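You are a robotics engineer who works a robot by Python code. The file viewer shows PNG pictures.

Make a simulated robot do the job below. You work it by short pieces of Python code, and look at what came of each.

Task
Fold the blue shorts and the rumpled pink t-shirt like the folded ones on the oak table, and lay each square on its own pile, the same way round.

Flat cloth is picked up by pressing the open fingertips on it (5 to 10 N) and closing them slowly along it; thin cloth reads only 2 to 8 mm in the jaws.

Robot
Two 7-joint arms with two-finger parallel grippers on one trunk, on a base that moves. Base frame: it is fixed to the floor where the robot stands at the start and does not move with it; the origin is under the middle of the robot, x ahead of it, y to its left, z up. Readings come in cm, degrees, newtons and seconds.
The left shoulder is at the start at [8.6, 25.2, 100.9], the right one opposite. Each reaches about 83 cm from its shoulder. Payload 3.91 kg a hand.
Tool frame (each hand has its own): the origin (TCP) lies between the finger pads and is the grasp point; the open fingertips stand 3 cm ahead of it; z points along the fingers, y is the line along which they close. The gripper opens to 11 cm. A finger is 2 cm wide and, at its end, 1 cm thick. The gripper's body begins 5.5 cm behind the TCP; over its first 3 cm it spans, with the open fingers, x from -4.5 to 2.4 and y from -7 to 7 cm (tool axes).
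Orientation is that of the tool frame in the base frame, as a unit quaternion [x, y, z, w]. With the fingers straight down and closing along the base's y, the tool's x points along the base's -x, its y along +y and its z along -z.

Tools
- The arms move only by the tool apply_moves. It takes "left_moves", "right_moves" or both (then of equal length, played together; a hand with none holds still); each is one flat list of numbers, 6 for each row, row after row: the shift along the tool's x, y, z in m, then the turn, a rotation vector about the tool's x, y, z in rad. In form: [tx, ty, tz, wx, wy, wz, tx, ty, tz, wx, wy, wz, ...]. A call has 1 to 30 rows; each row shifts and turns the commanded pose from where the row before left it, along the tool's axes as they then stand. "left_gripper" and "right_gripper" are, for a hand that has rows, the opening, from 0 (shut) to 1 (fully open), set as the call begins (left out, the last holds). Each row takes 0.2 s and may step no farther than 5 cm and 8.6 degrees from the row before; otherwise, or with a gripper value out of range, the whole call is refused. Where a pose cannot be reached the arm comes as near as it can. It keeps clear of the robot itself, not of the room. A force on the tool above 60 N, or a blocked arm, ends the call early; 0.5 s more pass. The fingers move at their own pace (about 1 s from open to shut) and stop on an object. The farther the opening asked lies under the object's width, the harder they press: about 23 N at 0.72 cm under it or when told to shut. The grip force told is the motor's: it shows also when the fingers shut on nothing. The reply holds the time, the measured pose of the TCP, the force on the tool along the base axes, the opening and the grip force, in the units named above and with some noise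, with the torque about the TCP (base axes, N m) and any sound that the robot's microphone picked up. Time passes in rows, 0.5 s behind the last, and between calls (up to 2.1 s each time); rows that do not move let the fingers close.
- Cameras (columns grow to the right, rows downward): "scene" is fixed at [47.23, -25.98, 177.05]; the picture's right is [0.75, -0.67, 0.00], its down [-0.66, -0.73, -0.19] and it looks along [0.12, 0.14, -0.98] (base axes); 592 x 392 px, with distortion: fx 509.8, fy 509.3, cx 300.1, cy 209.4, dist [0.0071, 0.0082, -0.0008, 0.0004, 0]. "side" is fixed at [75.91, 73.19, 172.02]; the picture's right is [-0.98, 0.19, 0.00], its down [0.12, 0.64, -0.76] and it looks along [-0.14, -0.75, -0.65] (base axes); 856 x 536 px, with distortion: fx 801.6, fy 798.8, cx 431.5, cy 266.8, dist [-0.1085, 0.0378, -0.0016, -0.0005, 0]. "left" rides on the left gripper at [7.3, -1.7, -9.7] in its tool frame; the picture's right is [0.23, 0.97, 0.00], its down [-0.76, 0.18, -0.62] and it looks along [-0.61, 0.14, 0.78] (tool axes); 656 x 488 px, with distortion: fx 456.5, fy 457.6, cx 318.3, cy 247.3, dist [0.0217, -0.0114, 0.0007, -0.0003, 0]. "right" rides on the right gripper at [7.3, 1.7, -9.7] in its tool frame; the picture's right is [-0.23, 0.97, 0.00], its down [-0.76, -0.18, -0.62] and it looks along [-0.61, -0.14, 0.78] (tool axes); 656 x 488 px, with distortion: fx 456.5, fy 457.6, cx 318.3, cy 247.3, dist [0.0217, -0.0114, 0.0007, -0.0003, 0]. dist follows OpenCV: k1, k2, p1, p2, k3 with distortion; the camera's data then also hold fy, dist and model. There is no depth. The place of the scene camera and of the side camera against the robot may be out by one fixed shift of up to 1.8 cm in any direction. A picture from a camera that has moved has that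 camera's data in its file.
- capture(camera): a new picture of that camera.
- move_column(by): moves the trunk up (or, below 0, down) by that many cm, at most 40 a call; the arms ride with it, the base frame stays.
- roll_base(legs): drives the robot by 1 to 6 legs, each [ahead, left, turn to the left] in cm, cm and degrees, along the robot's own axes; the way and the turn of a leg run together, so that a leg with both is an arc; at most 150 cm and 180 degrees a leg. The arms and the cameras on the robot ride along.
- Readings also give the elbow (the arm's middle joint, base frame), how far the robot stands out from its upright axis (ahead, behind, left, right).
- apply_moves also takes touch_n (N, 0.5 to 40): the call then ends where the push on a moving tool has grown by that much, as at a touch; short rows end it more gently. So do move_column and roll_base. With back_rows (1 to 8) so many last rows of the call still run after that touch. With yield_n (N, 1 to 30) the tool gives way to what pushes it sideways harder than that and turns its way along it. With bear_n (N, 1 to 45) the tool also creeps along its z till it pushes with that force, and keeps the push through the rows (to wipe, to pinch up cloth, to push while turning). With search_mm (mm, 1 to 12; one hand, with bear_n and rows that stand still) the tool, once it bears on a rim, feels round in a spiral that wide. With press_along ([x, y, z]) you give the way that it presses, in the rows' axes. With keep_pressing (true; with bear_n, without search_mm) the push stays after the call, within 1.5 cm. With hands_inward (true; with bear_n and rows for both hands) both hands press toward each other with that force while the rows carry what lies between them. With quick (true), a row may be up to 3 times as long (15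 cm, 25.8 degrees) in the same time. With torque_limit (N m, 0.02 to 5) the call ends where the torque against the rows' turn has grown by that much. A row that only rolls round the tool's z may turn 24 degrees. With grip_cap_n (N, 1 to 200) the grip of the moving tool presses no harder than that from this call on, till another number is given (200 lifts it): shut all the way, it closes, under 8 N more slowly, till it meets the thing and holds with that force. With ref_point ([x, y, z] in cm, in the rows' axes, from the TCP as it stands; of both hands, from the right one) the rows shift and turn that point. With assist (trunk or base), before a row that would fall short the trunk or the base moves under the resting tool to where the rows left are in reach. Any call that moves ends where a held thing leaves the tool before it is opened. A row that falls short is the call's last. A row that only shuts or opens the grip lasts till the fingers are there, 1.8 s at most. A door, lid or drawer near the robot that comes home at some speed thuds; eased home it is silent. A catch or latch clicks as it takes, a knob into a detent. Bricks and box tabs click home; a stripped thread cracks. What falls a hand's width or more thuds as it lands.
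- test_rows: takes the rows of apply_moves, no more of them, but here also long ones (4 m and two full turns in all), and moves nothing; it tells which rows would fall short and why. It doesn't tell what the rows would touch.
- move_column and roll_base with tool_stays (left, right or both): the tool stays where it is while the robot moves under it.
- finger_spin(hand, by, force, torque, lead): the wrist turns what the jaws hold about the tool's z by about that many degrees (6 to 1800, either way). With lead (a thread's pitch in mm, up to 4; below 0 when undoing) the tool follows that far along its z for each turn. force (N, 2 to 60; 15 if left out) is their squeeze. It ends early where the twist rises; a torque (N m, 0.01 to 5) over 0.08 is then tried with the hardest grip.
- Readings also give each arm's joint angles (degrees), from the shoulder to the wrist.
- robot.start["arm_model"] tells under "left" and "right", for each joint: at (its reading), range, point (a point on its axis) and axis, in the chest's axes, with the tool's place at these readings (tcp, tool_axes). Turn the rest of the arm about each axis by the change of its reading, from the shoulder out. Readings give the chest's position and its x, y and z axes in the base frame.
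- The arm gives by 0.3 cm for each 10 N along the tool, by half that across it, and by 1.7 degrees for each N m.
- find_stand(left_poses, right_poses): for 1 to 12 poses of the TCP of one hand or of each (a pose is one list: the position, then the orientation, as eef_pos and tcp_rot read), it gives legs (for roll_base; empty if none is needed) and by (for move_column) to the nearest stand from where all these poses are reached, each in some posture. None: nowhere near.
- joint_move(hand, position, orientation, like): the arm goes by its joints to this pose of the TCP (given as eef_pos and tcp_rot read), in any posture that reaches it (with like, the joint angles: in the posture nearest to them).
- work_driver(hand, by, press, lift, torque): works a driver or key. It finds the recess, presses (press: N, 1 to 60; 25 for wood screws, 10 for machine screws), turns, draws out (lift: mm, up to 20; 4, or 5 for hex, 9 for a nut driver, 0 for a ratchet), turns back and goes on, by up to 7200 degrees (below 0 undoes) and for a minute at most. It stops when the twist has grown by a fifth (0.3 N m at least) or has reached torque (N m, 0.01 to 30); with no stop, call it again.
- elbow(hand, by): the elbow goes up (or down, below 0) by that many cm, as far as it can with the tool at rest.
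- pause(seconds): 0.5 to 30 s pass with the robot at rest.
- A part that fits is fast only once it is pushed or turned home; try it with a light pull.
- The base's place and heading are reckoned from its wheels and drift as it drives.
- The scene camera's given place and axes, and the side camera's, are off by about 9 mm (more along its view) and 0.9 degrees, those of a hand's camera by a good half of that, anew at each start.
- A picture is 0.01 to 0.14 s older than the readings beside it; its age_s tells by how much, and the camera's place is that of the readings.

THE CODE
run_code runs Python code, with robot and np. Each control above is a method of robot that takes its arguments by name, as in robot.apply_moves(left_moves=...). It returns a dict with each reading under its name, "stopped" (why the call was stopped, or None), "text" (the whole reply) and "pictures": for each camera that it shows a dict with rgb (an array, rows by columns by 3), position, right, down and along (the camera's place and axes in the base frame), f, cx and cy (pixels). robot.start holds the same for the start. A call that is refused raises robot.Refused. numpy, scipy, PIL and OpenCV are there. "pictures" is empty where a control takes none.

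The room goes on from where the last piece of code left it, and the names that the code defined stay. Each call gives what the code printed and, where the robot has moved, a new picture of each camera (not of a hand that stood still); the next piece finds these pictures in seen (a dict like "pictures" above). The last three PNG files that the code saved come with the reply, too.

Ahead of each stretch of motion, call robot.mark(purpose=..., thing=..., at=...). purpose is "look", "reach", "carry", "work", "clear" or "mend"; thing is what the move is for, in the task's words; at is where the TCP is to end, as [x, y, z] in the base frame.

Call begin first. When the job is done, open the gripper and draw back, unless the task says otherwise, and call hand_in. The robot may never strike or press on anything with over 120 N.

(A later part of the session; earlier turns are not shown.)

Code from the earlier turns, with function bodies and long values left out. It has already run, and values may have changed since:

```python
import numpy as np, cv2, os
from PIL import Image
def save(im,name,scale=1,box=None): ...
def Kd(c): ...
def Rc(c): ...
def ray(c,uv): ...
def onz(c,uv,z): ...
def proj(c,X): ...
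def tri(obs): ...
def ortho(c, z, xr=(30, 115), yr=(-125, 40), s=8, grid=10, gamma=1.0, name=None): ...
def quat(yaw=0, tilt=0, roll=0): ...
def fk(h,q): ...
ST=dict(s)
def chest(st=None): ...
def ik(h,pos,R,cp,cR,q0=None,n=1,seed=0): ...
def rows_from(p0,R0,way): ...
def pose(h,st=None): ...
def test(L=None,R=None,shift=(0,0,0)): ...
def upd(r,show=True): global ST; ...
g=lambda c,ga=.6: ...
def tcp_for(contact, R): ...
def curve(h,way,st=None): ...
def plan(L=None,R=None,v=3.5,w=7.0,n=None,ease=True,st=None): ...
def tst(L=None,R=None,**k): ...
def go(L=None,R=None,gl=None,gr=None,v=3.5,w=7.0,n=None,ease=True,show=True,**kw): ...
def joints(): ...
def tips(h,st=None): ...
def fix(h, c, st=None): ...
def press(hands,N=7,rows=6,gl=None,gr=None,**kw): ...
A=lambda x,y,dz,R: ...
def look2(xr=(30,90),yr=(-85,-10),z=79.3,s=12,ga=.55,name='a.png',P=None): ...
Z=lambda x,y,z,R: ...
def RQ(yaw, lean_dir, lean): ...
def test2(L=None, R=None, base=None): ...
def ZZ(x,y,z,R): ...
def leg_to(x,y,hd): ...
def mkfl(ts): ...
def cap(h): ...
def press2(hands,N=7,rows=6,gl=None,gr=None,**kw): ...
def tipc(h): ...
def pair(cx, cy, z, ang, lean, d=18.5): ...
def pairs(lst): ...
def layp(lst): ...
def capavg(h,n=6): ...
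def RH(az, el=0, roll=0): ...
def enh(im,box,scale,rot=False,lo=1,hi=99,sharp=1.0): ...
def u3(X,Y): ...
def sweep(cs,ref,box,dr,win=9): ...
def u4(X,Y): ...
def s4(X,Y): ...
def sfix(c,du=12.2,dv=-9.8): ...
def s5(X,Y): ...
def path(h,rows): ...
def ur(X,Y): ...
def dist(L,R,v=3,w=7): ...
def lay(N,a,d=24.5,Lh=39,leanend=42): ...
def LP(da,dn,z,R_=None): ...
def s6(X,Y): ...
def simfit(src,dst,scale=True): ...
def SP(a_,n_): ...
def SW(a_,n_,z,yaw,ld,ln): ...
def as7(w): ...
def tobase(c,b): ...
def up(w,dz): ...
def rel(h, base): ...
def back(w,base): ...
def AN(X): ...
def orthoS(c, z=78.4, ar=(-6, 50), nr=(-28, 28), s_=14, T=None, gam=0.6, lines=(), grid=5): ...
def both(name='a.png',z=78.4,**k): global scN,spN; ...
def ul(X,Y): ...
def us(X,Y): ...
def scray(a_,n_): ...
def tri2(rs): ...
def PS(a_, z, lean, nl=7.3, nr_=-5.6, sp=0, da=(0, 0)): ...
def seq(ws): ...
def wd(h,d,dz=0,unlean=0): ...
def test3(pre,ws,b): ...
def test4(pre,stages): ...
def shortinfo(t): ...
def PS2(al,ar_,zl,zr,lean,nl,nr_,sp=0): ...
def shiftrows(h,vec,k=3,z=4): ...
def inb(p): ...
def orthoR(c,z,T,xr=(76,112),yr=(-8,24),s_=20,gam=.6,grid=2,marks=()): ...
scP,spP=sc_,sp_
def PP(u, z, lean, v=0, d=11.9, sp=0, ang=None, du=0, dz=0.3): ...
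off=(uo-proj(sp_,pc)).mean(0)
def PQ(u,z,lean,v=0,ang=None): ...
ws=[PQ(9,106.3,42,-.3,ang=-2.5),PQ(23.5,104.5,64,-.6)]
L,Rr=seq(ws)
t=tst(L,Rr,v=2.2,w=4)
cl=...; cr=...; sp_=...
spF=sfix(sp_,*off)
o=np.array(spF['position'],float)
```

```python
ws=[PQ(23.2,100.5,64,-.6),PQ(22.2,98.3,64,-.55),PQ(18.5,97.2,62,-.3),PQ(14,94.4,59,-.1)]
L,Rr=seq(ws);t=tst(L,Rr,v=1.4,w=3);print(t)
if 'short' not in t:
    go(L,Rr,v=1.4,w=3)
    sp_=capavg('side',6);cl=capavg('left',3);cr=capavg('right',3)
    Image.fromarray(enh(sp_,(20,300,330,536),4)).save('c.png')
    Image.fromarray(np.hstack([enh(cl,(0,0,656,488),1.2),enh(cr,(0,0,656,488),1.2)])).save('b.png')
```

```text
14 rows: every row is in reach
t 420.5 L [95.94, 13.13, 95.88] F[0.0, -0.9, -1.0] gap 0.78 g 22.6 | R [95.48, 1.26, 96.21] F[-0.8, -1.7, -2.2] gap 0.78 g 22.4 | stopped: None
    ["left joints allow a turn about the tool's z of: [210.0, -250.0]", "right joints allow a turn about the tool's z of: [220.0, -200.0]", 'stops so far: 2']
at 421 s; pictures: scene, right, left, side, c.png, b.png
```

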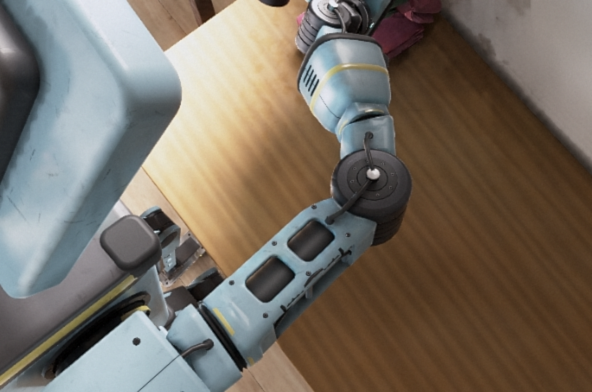

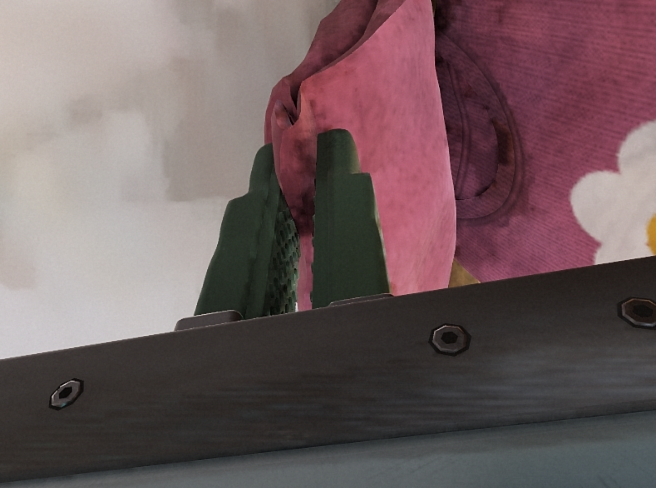

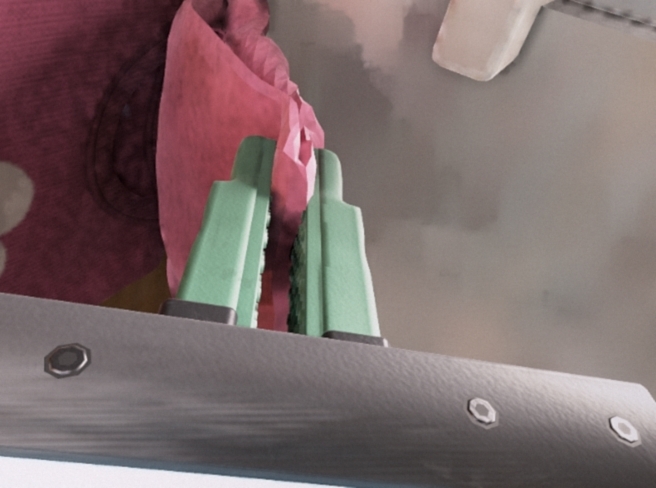

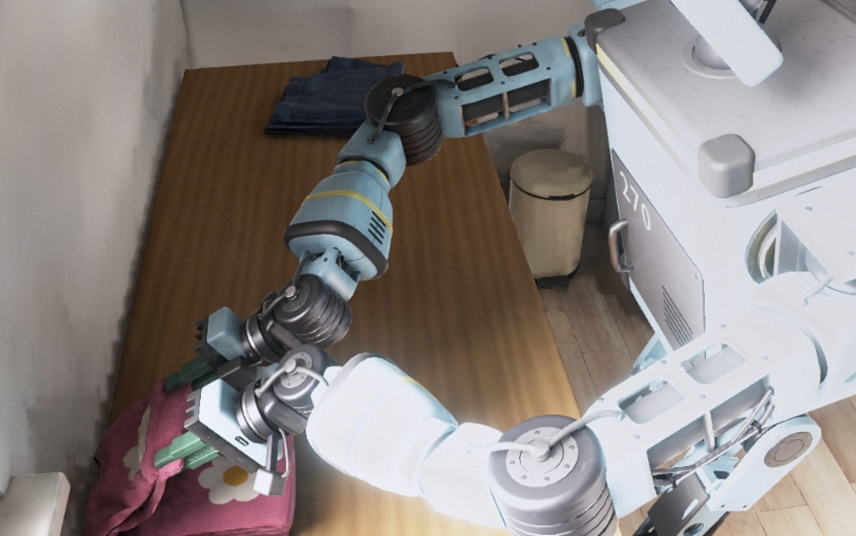

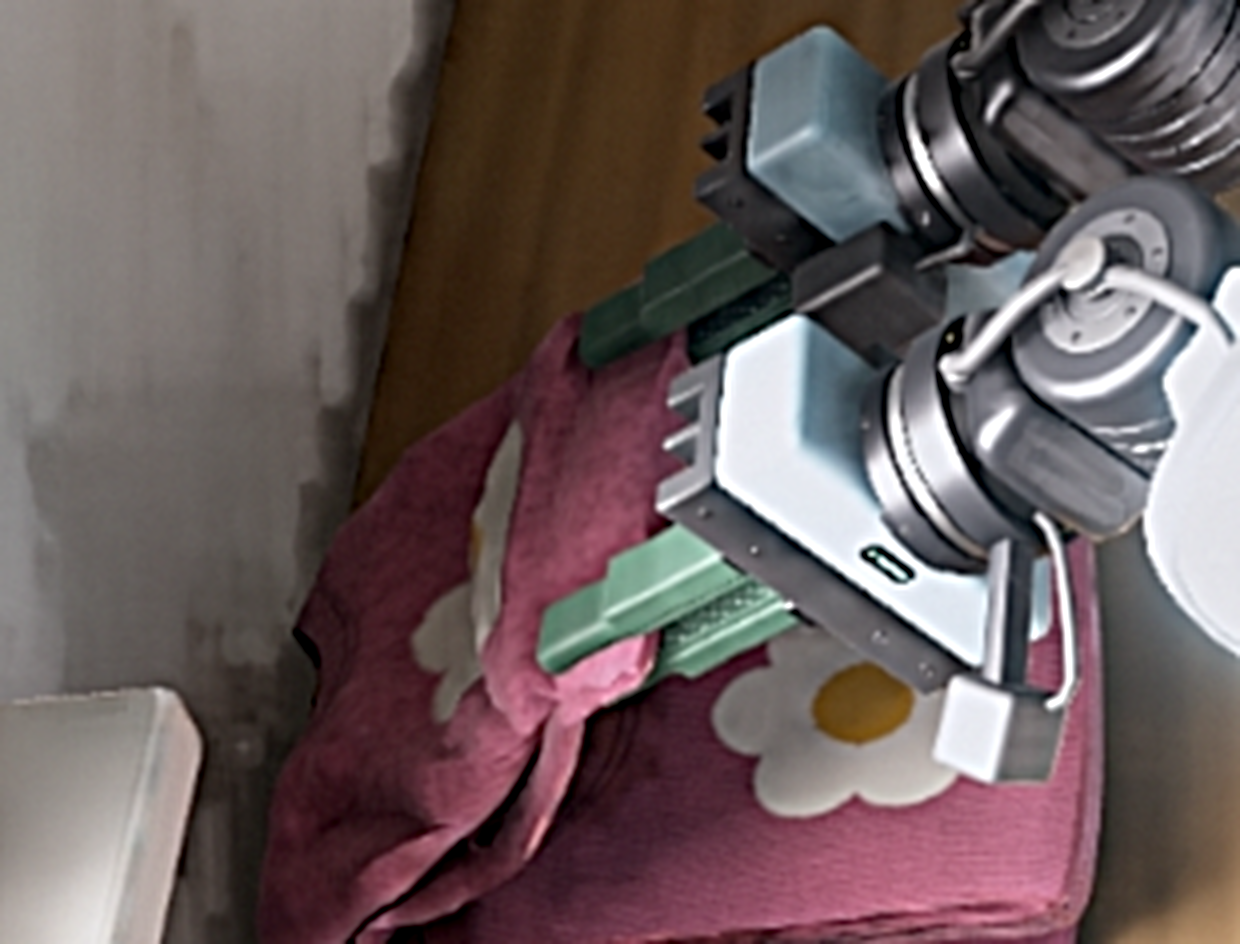

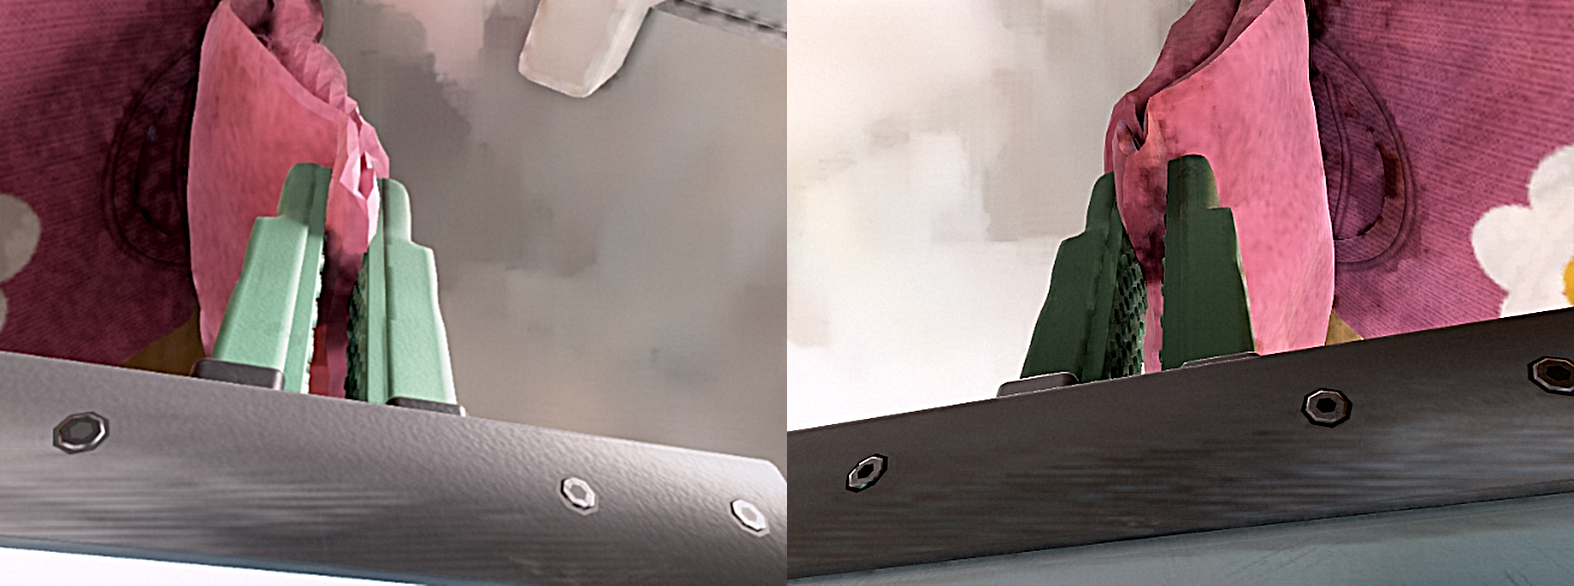

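```python
ws=[PQ(9.3,90.4,55,0),PQ(4.9,86.9,52,0)]
L,Rr=seq(ws);t=tst(L,Rr,v=1.5,w=3);print(t)
if 'short' not in t:
    go(L,Rr,v=1.5,w=3)
    sp_=capavg('side',8);cl=capavg('left',4);cr=capavg('right',4);sc_=capavg('scene',8)
    Image.fromarray(enh(sp_,(70,360,330,536),5)).save('c.png')
    Image.fromarray(np.hstack([enh(cl,(0,0,656,488),1.2),enh(cr,(0,0,656,488),1.2)])).save('b.png')
    Image.fromarray(enh(sc_,(280,0,450,100),7)).save('a.png')
```

```text
10 rows: every row is in reach
t 423.8 L [87.07, 13.89, 88.85] F[0.2, 0.0, -1.0] gap 0.78 g 22.8 | R [86.5, 2.11, 89.11] F[-0.7, -1.8, -1.7] gap 0.78 g 22.5 | stopped: None
    ["left joints allow a turn about the tool's z of: [210.0, -250.0]", "right joints allow a turn about the tool's z of: [220.0, -210.0]", 'stops so far: 2']
at 424 s; pictures: scene, right, left, side, c.png, b.png, a.png
```

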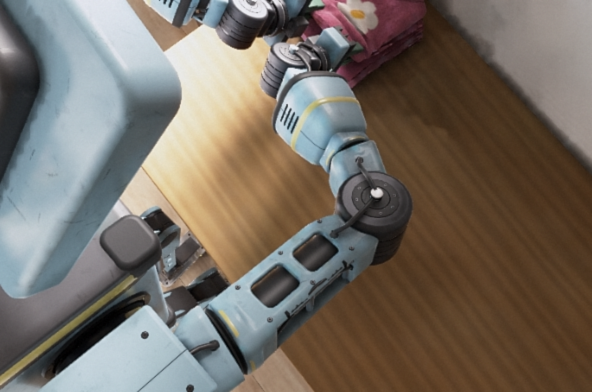

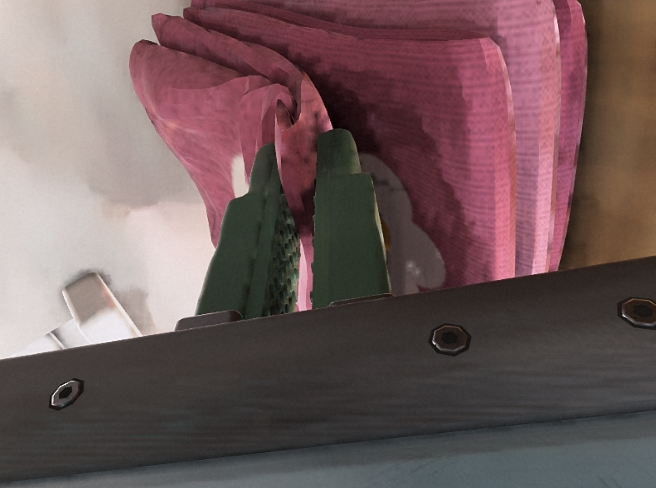

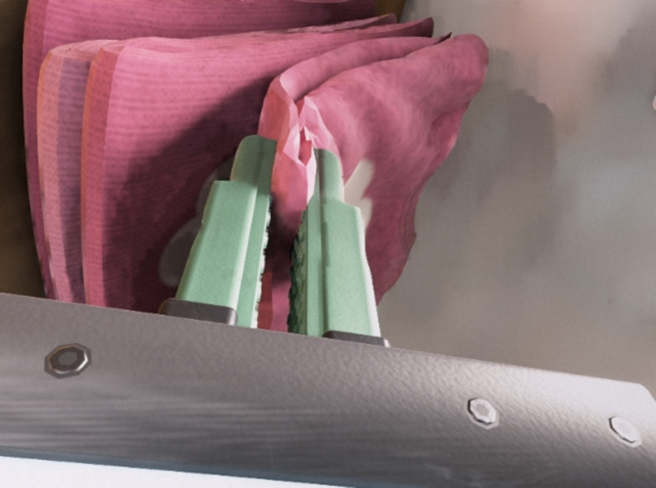

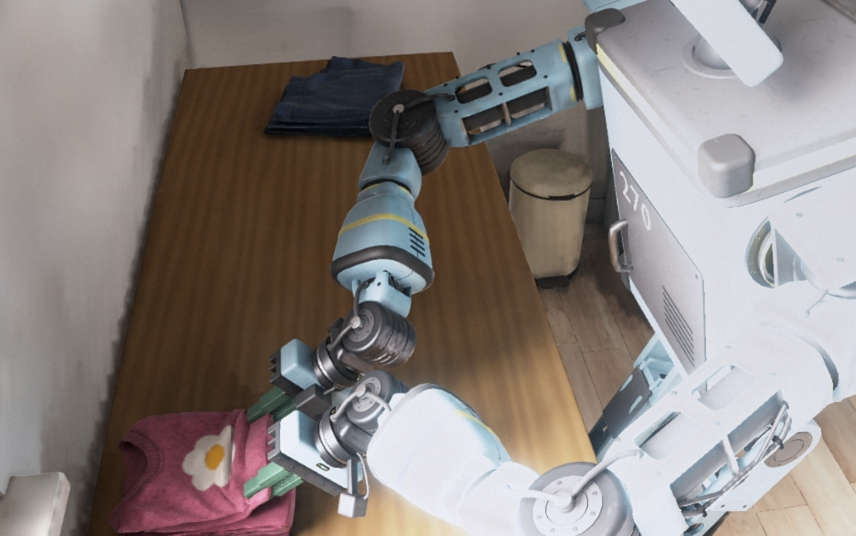

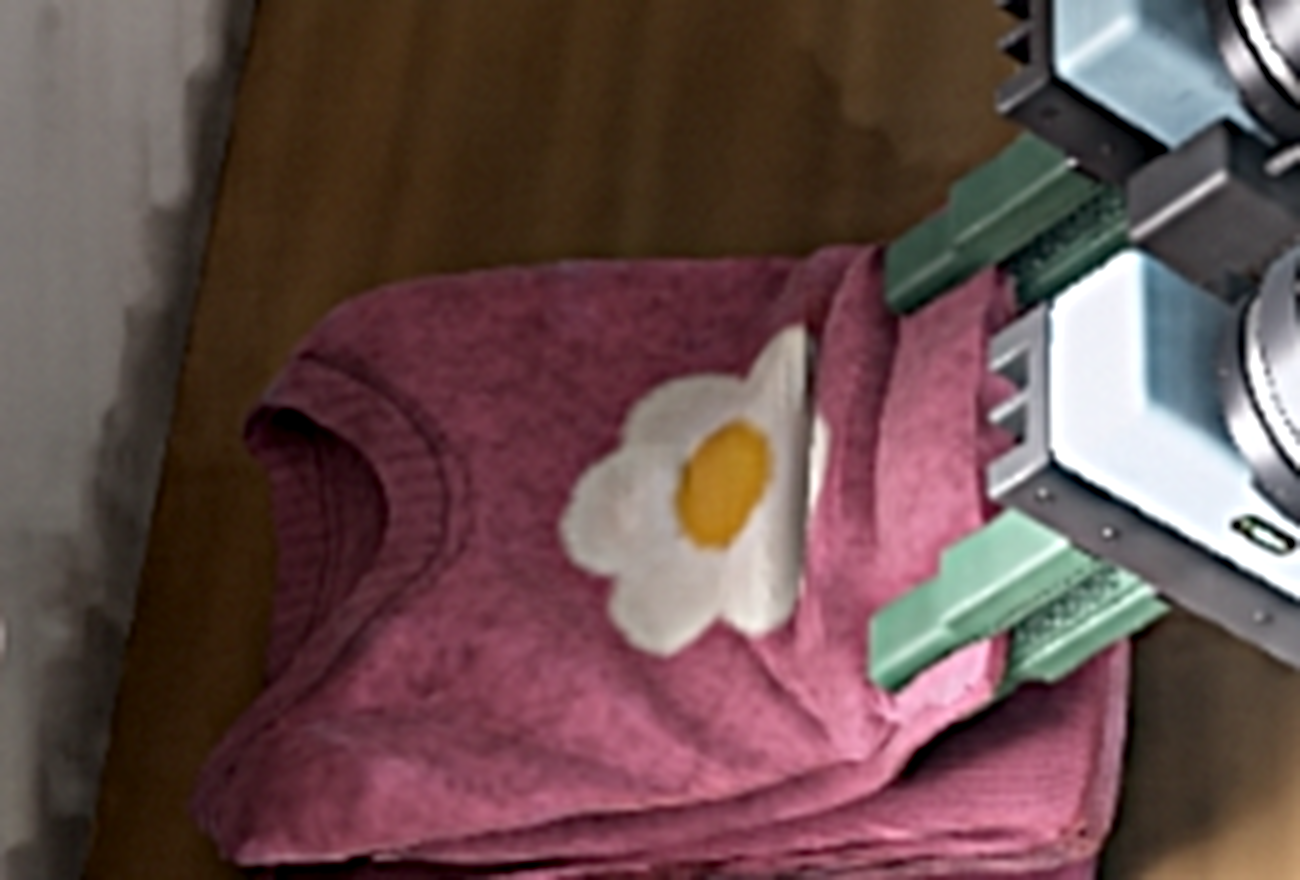

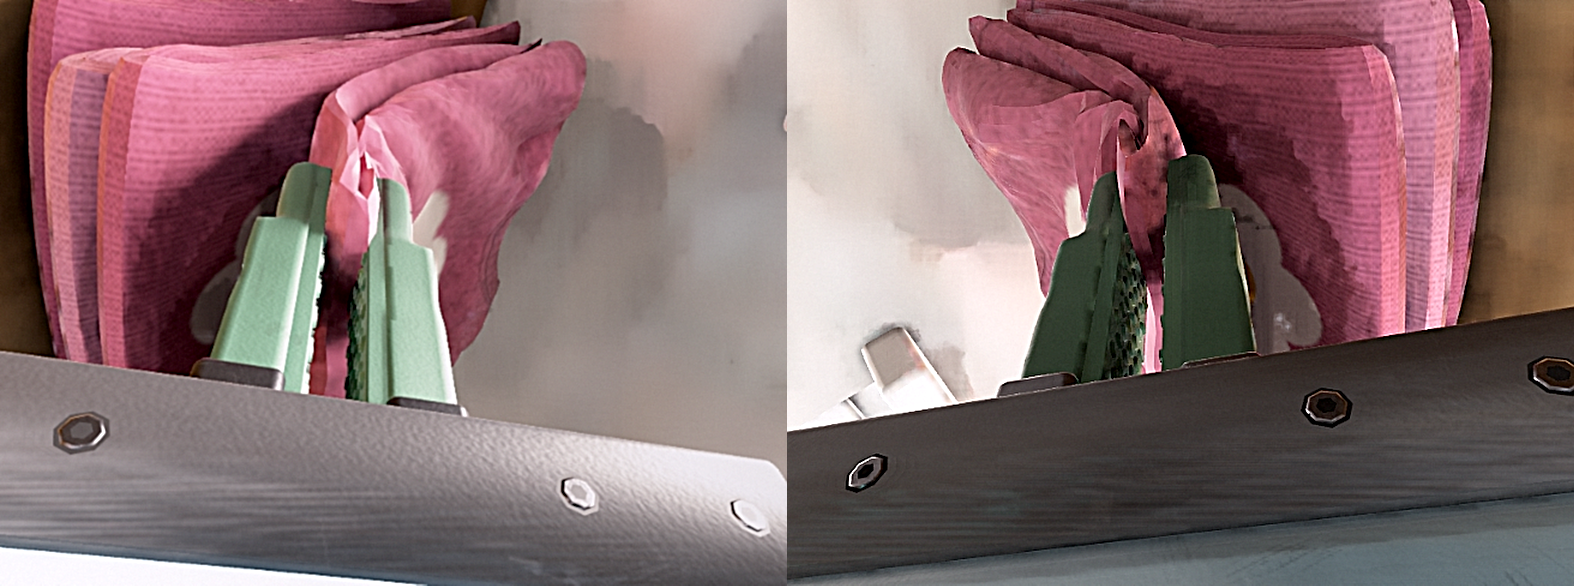

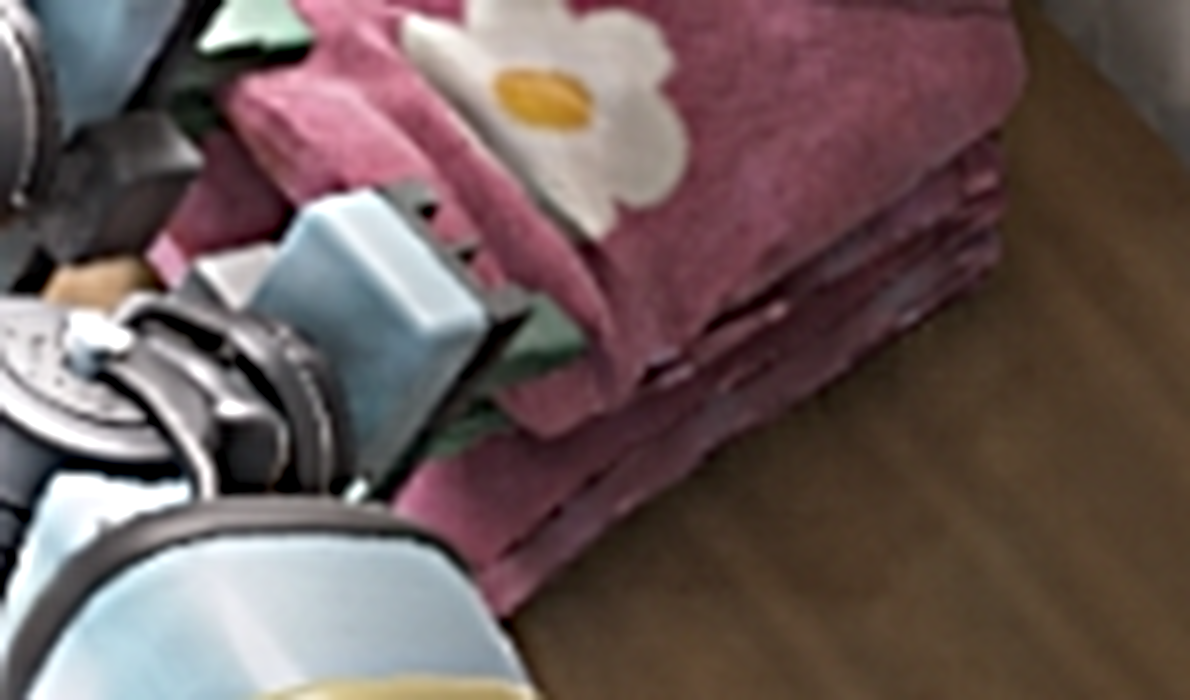

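```python
print(tipc('left'),tipc('right'))
for nm,c,us in(('L',cl,[(84,100),(82,200),(86,290)]),('R',cr,[(507,70),(516,150),(516,260)])):
    print(nm,'pile fold edge',[onz(c,u,82.8).round(1).tolist() for u in us])
print('pile left edge',[onz(cl,u,83.2).round(1).tolist() for u in[(135,39),(230,35),(330,31)]])
print('pile right edge',[onz(cr,u,83.2).round(1).tolist() for u in[(480,40),(380,42),(280,25)]])
# both fixed cameras registered to the hand frame by the pile's own marks
spF=sfix(sp_,*off);spPF=sfix(spP,*off)
pm=np.array([[106.2,1.6,83.0],[103.55,-2.1,83.5],[92.1,7.8,83.6]]);um=np.array([[280+1112/8,72/8],[280+1140/8,215/8],[280+532/8,237/8]])
offc=(um-proj(scP,pm)).mean(0);print('scene off',um-proj(scP,pm))
scF=sfix(sc_,*offc);scPF=sfix(scP,*offc)
outl=[(84.6,-0.6),(103.6,-2.1),(104.6,0.2),(106.1,1.7),(105.2,6.5),(106.7,11.5),(105.6,13),(105,15.4),(85.8,16.7),(84.3,8)]
Image.fromarray(np.hstack([orthoR(spPF,83.4,None,s_=15,marks=[outl]),orthoR(spF,86,None,s_=15,marks=[outl]),orthoR(scF,86,None,s_=15,marks=[outl])])).save('a.png')
```

```text
[89.42 13.73 87.  ] [88.85  1.94 87.25]
L pile fold edge [[85.6, 15.3, 82.8], [85.0, 12.2, 82.8], [84.5, 8.4, 82.8]]
R pile fold edge [[84.9, 0.4, 82.8], [84.7, 2.8, 82.8], [84.9, 7.1, 82.8]]
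pile left edge [[87.0, 16.8, 83.2], [90.4, 16.5, 83.2], [96.0, 15.9, 83.2]]
pile right edge [[85.4, -0.5, 83.2], [89.3, -0.5, 83.2], [95.0, -1.2, 83.2]]
scene off [[-7.29  3.83]
 [-7.85  2.55]
 [-8.2   4.24]]
at 424 s; pictures: a.png
```

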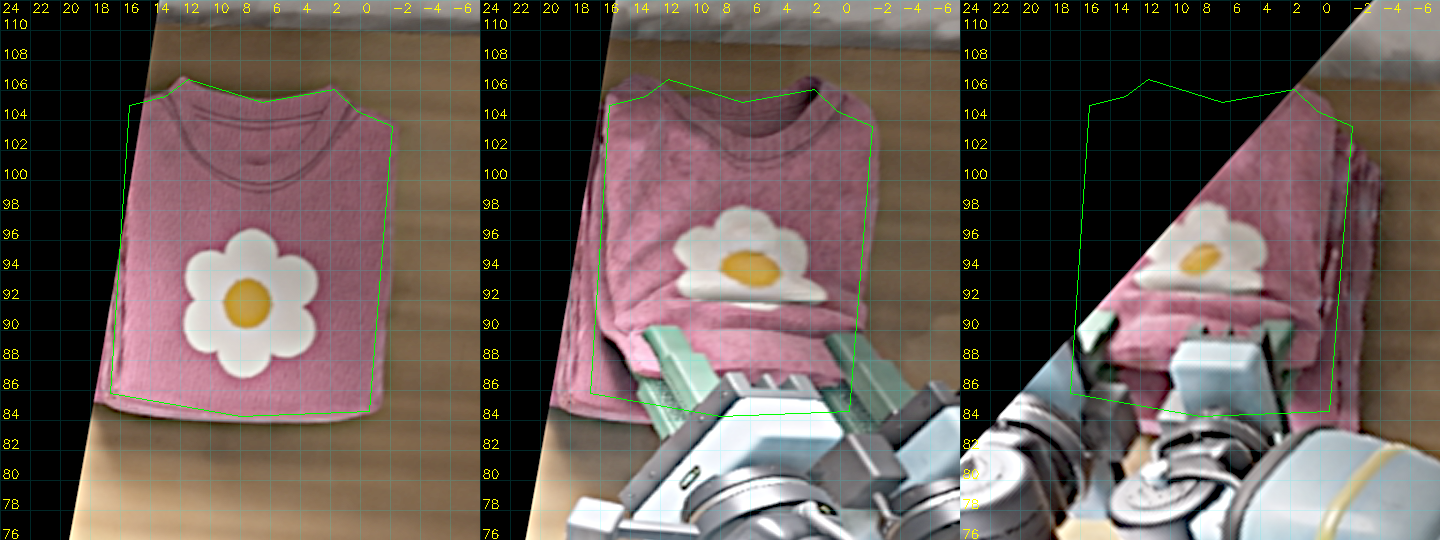

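```python
ws=[PQ(4.1,85.9,72,.2)]
wf=[PQ(1.5,86.4,72,.2),PQ(-1.5,87.3,66,.2),PQ(-5,91,52,.2)]
L,Rr=seq(ws);t=tst(L,Rr,v=1,w=3.5);print(t,'|',tst(*seq(ws+wf)))
if 'short' not in t:
    go(L,Rr,v=1,w=3.5)
    print(ST['left_elbow'],ST['right_elbow'])
    sp_=capavg('side',8);cl=capavg('left',4);cr=capavg('right',4);sc_=capavg('scene',8)
    Image.fromarray(enh(sp_,(70,360,330,536),5)).save('c.png')
    Image.fromarray(np.hstack([enh(cl,(0,0,656,488),1.2),enh(cr,(0,0,656,488),1.2)])).save('b.png')
    Image.fromarray(np.hstack([orthoR(sfix(sp_,*off),86,None,s_=20,marks=[outl]),orthoR(sfix(sc_,*offc),86,None,s_=20,marks=[outl])])).save('a.png')
```

```text
8 rows: every row is in reach | 9 rows: every row is in reach
t 425.7 L [85.79, 14.21, 86.82] F[0.6, -0.6, -0.9] gap 0.78 g 22.6 | R [85.32, 2.34, 87.18] F[-1.0, -1.9, -2.3] gap 0.78 g 22.1 | stopped: None
    ["left joints allow a turn about the tool's z of: [220.0, -240.0]", "right joints allow a turn about the tool's z of: [200.0, -220.0]", 'stops so far: 2']
[57.08, 41.0, 106.7] [60.91, -22.3, 108.6]
at 426 s; pictures: scene, right, left, side, c.png, b.png, a.png
```

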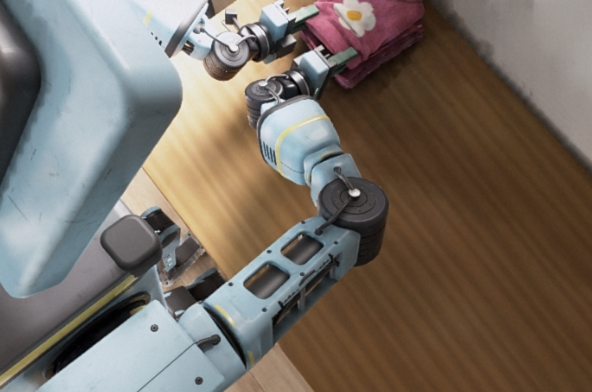

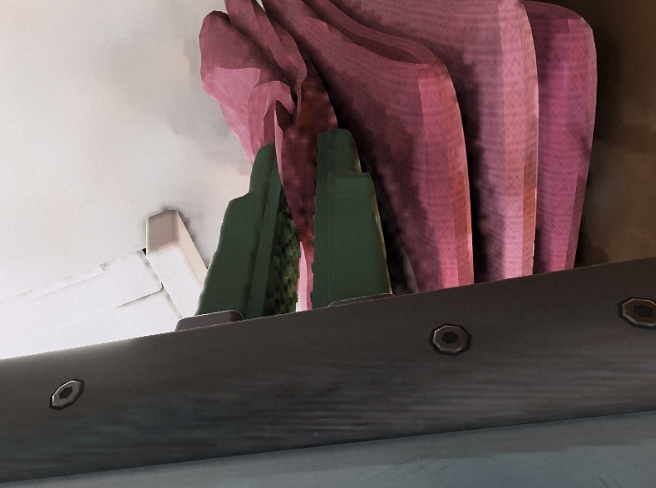

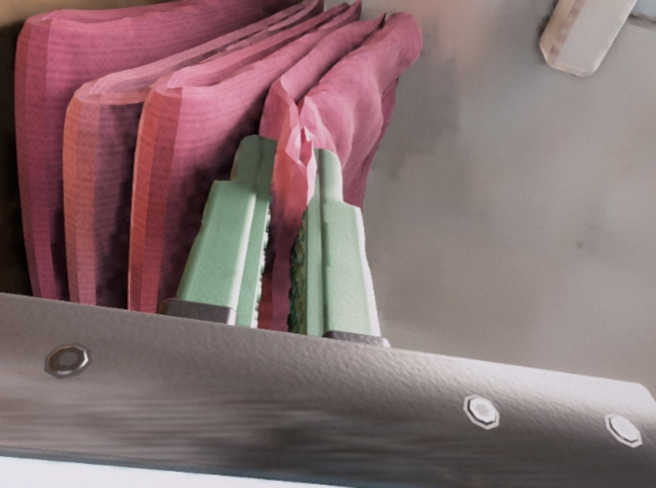

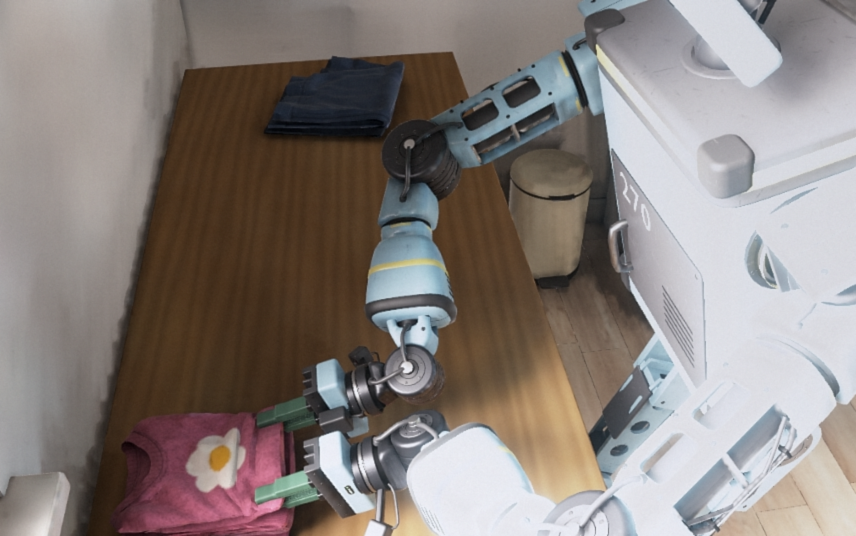

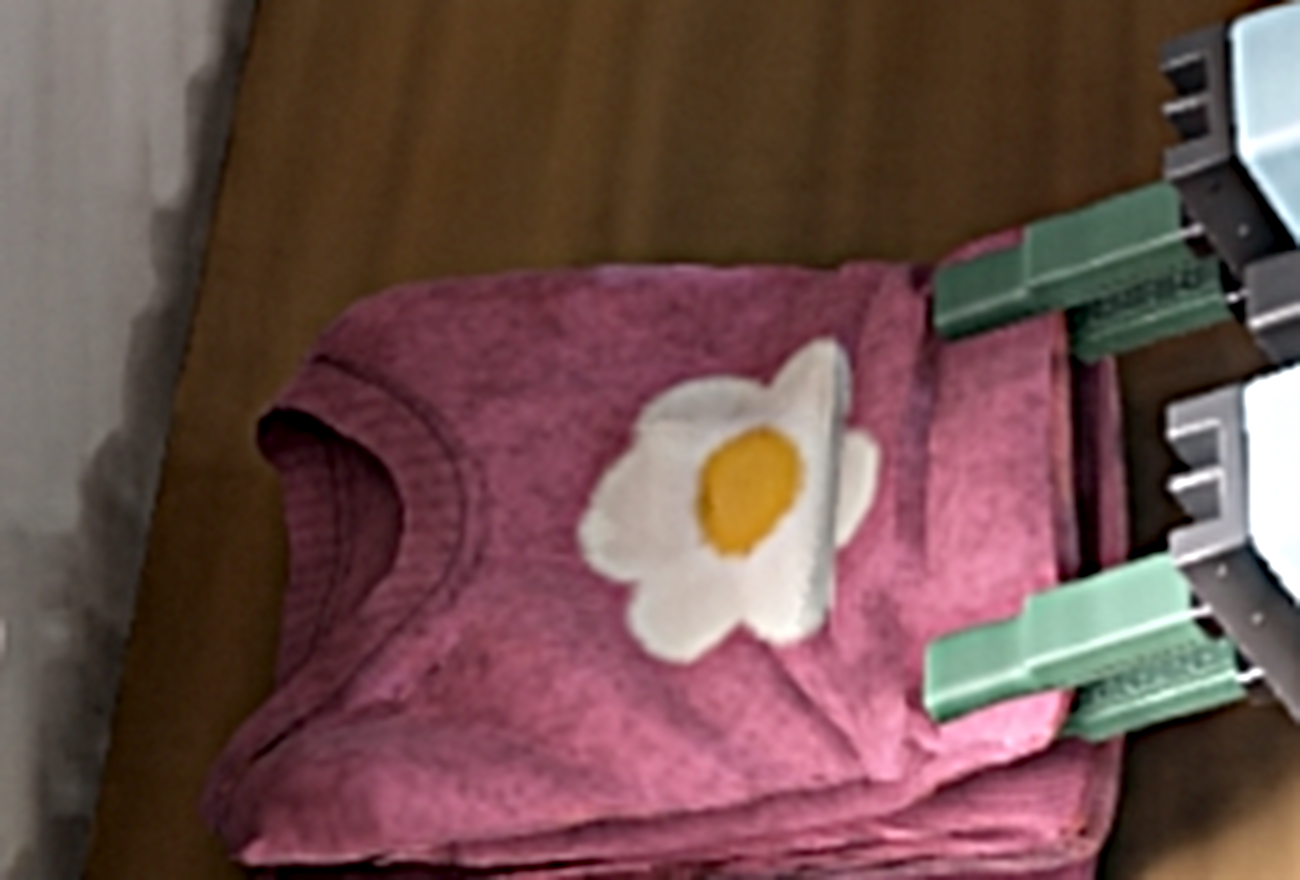

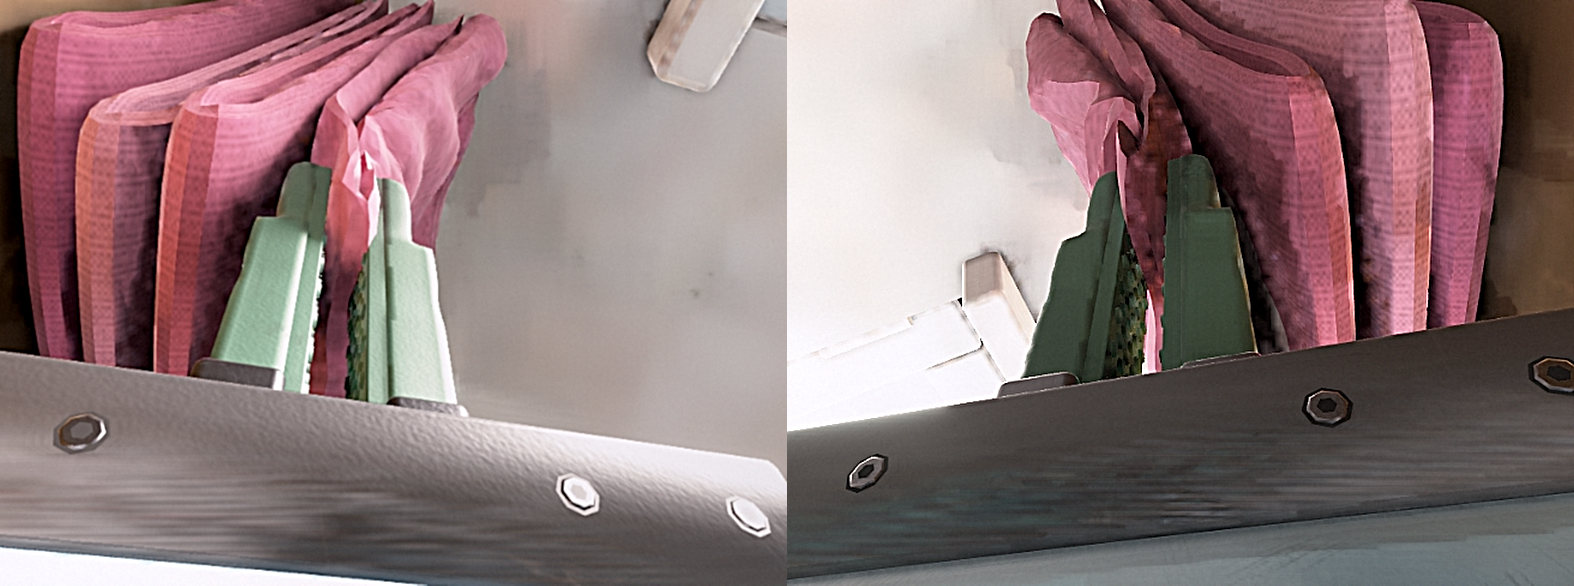

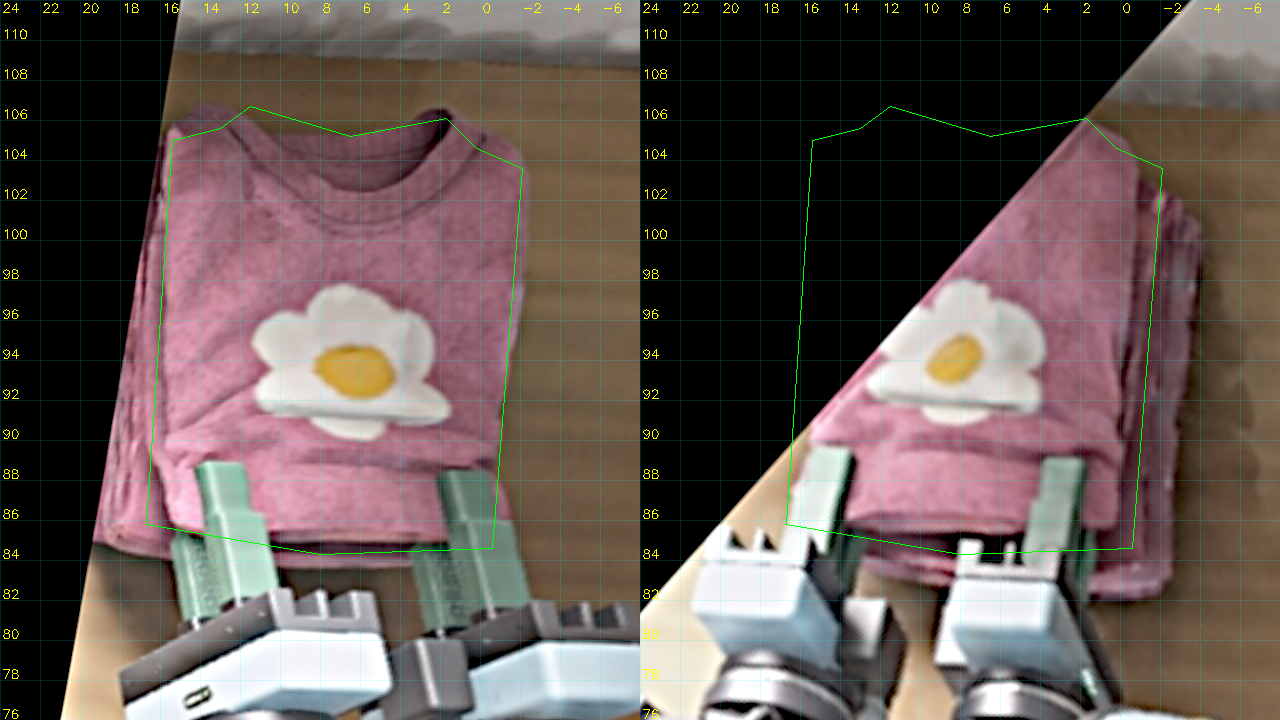

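```python
wf=[PQ(1.5,86.6,72,.2),PQ(-1.5,87.4,68,.2),PQ(-3.5,90.5,58,.2)]
t=tst(*seq(wf),v=1.2,w=4);print(t)
if 'short' not in t:
    robot.mark(purpose='clear',thing='pink t-shirt on its pile',at=[float(x) for x in wf[-1][0][0].round(1)])
    go(*seq([PQ(4.1,86.15,72,.2)]),gl=2.3,gr=2.3,n=3)
    go(*seq(wf),v=1.2,w=4)
    sp_=capavg('side',10);cl=capavg('left',4);cr=capavg('right',4);sc_=capavg('scene',10)
    Image.fromarray(enh(sp_,(70,360,330,536),5)).save('c.png')
    Image.fromarray(np.hstack([enh(cl,(0,0,656,488),1.2),enh(cr,(0,0,656,488),1.2)])).save('b.png')
    Image.fromarray(np.hstack([orthoR(sfix(sp_,*off),86,None,s_=20,marks=[outl]),orthoR(sfix(sc_,*offc),86,None,s_=20,marks=[outl])])).save('a.png')
```

```text
11 rows: every row is in reach
t 426.6 L [85.79, 14.19, 87.05] F[0.8, -0.8, -0.3] gap 2.26 g 0.0 | R [85.34, 2.27, 87.35] F[-1.2, -1.7, -2.5] gap 2.29 g 0.4 | stopped: None
    ["left joints allow a turn about the tool's z of: [220.0, -240.0]", "right joints allow a turn about the tool's z of: [200.0, -220.0]", 'stops so far: 2']
t 429.3 L [78.49, 14.79, 92.11] F[0.3, -0.3, -0.7] gap 2.26 g 0.1 | R [78.05, 2.8, 92.42] F[-1.1, -1.8, -2.0] gap 2.29 g 0.2 | stopped: None
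    ["left joints allow a turn about the tool's z of: [220.0, -250.0]", "right joints allow a turn about the tool's z of: [220.0, -230.0]", 'stops so far: 2']
at 429 s; pictures: scene, right, left, side, c.png, b.png, a.png
```

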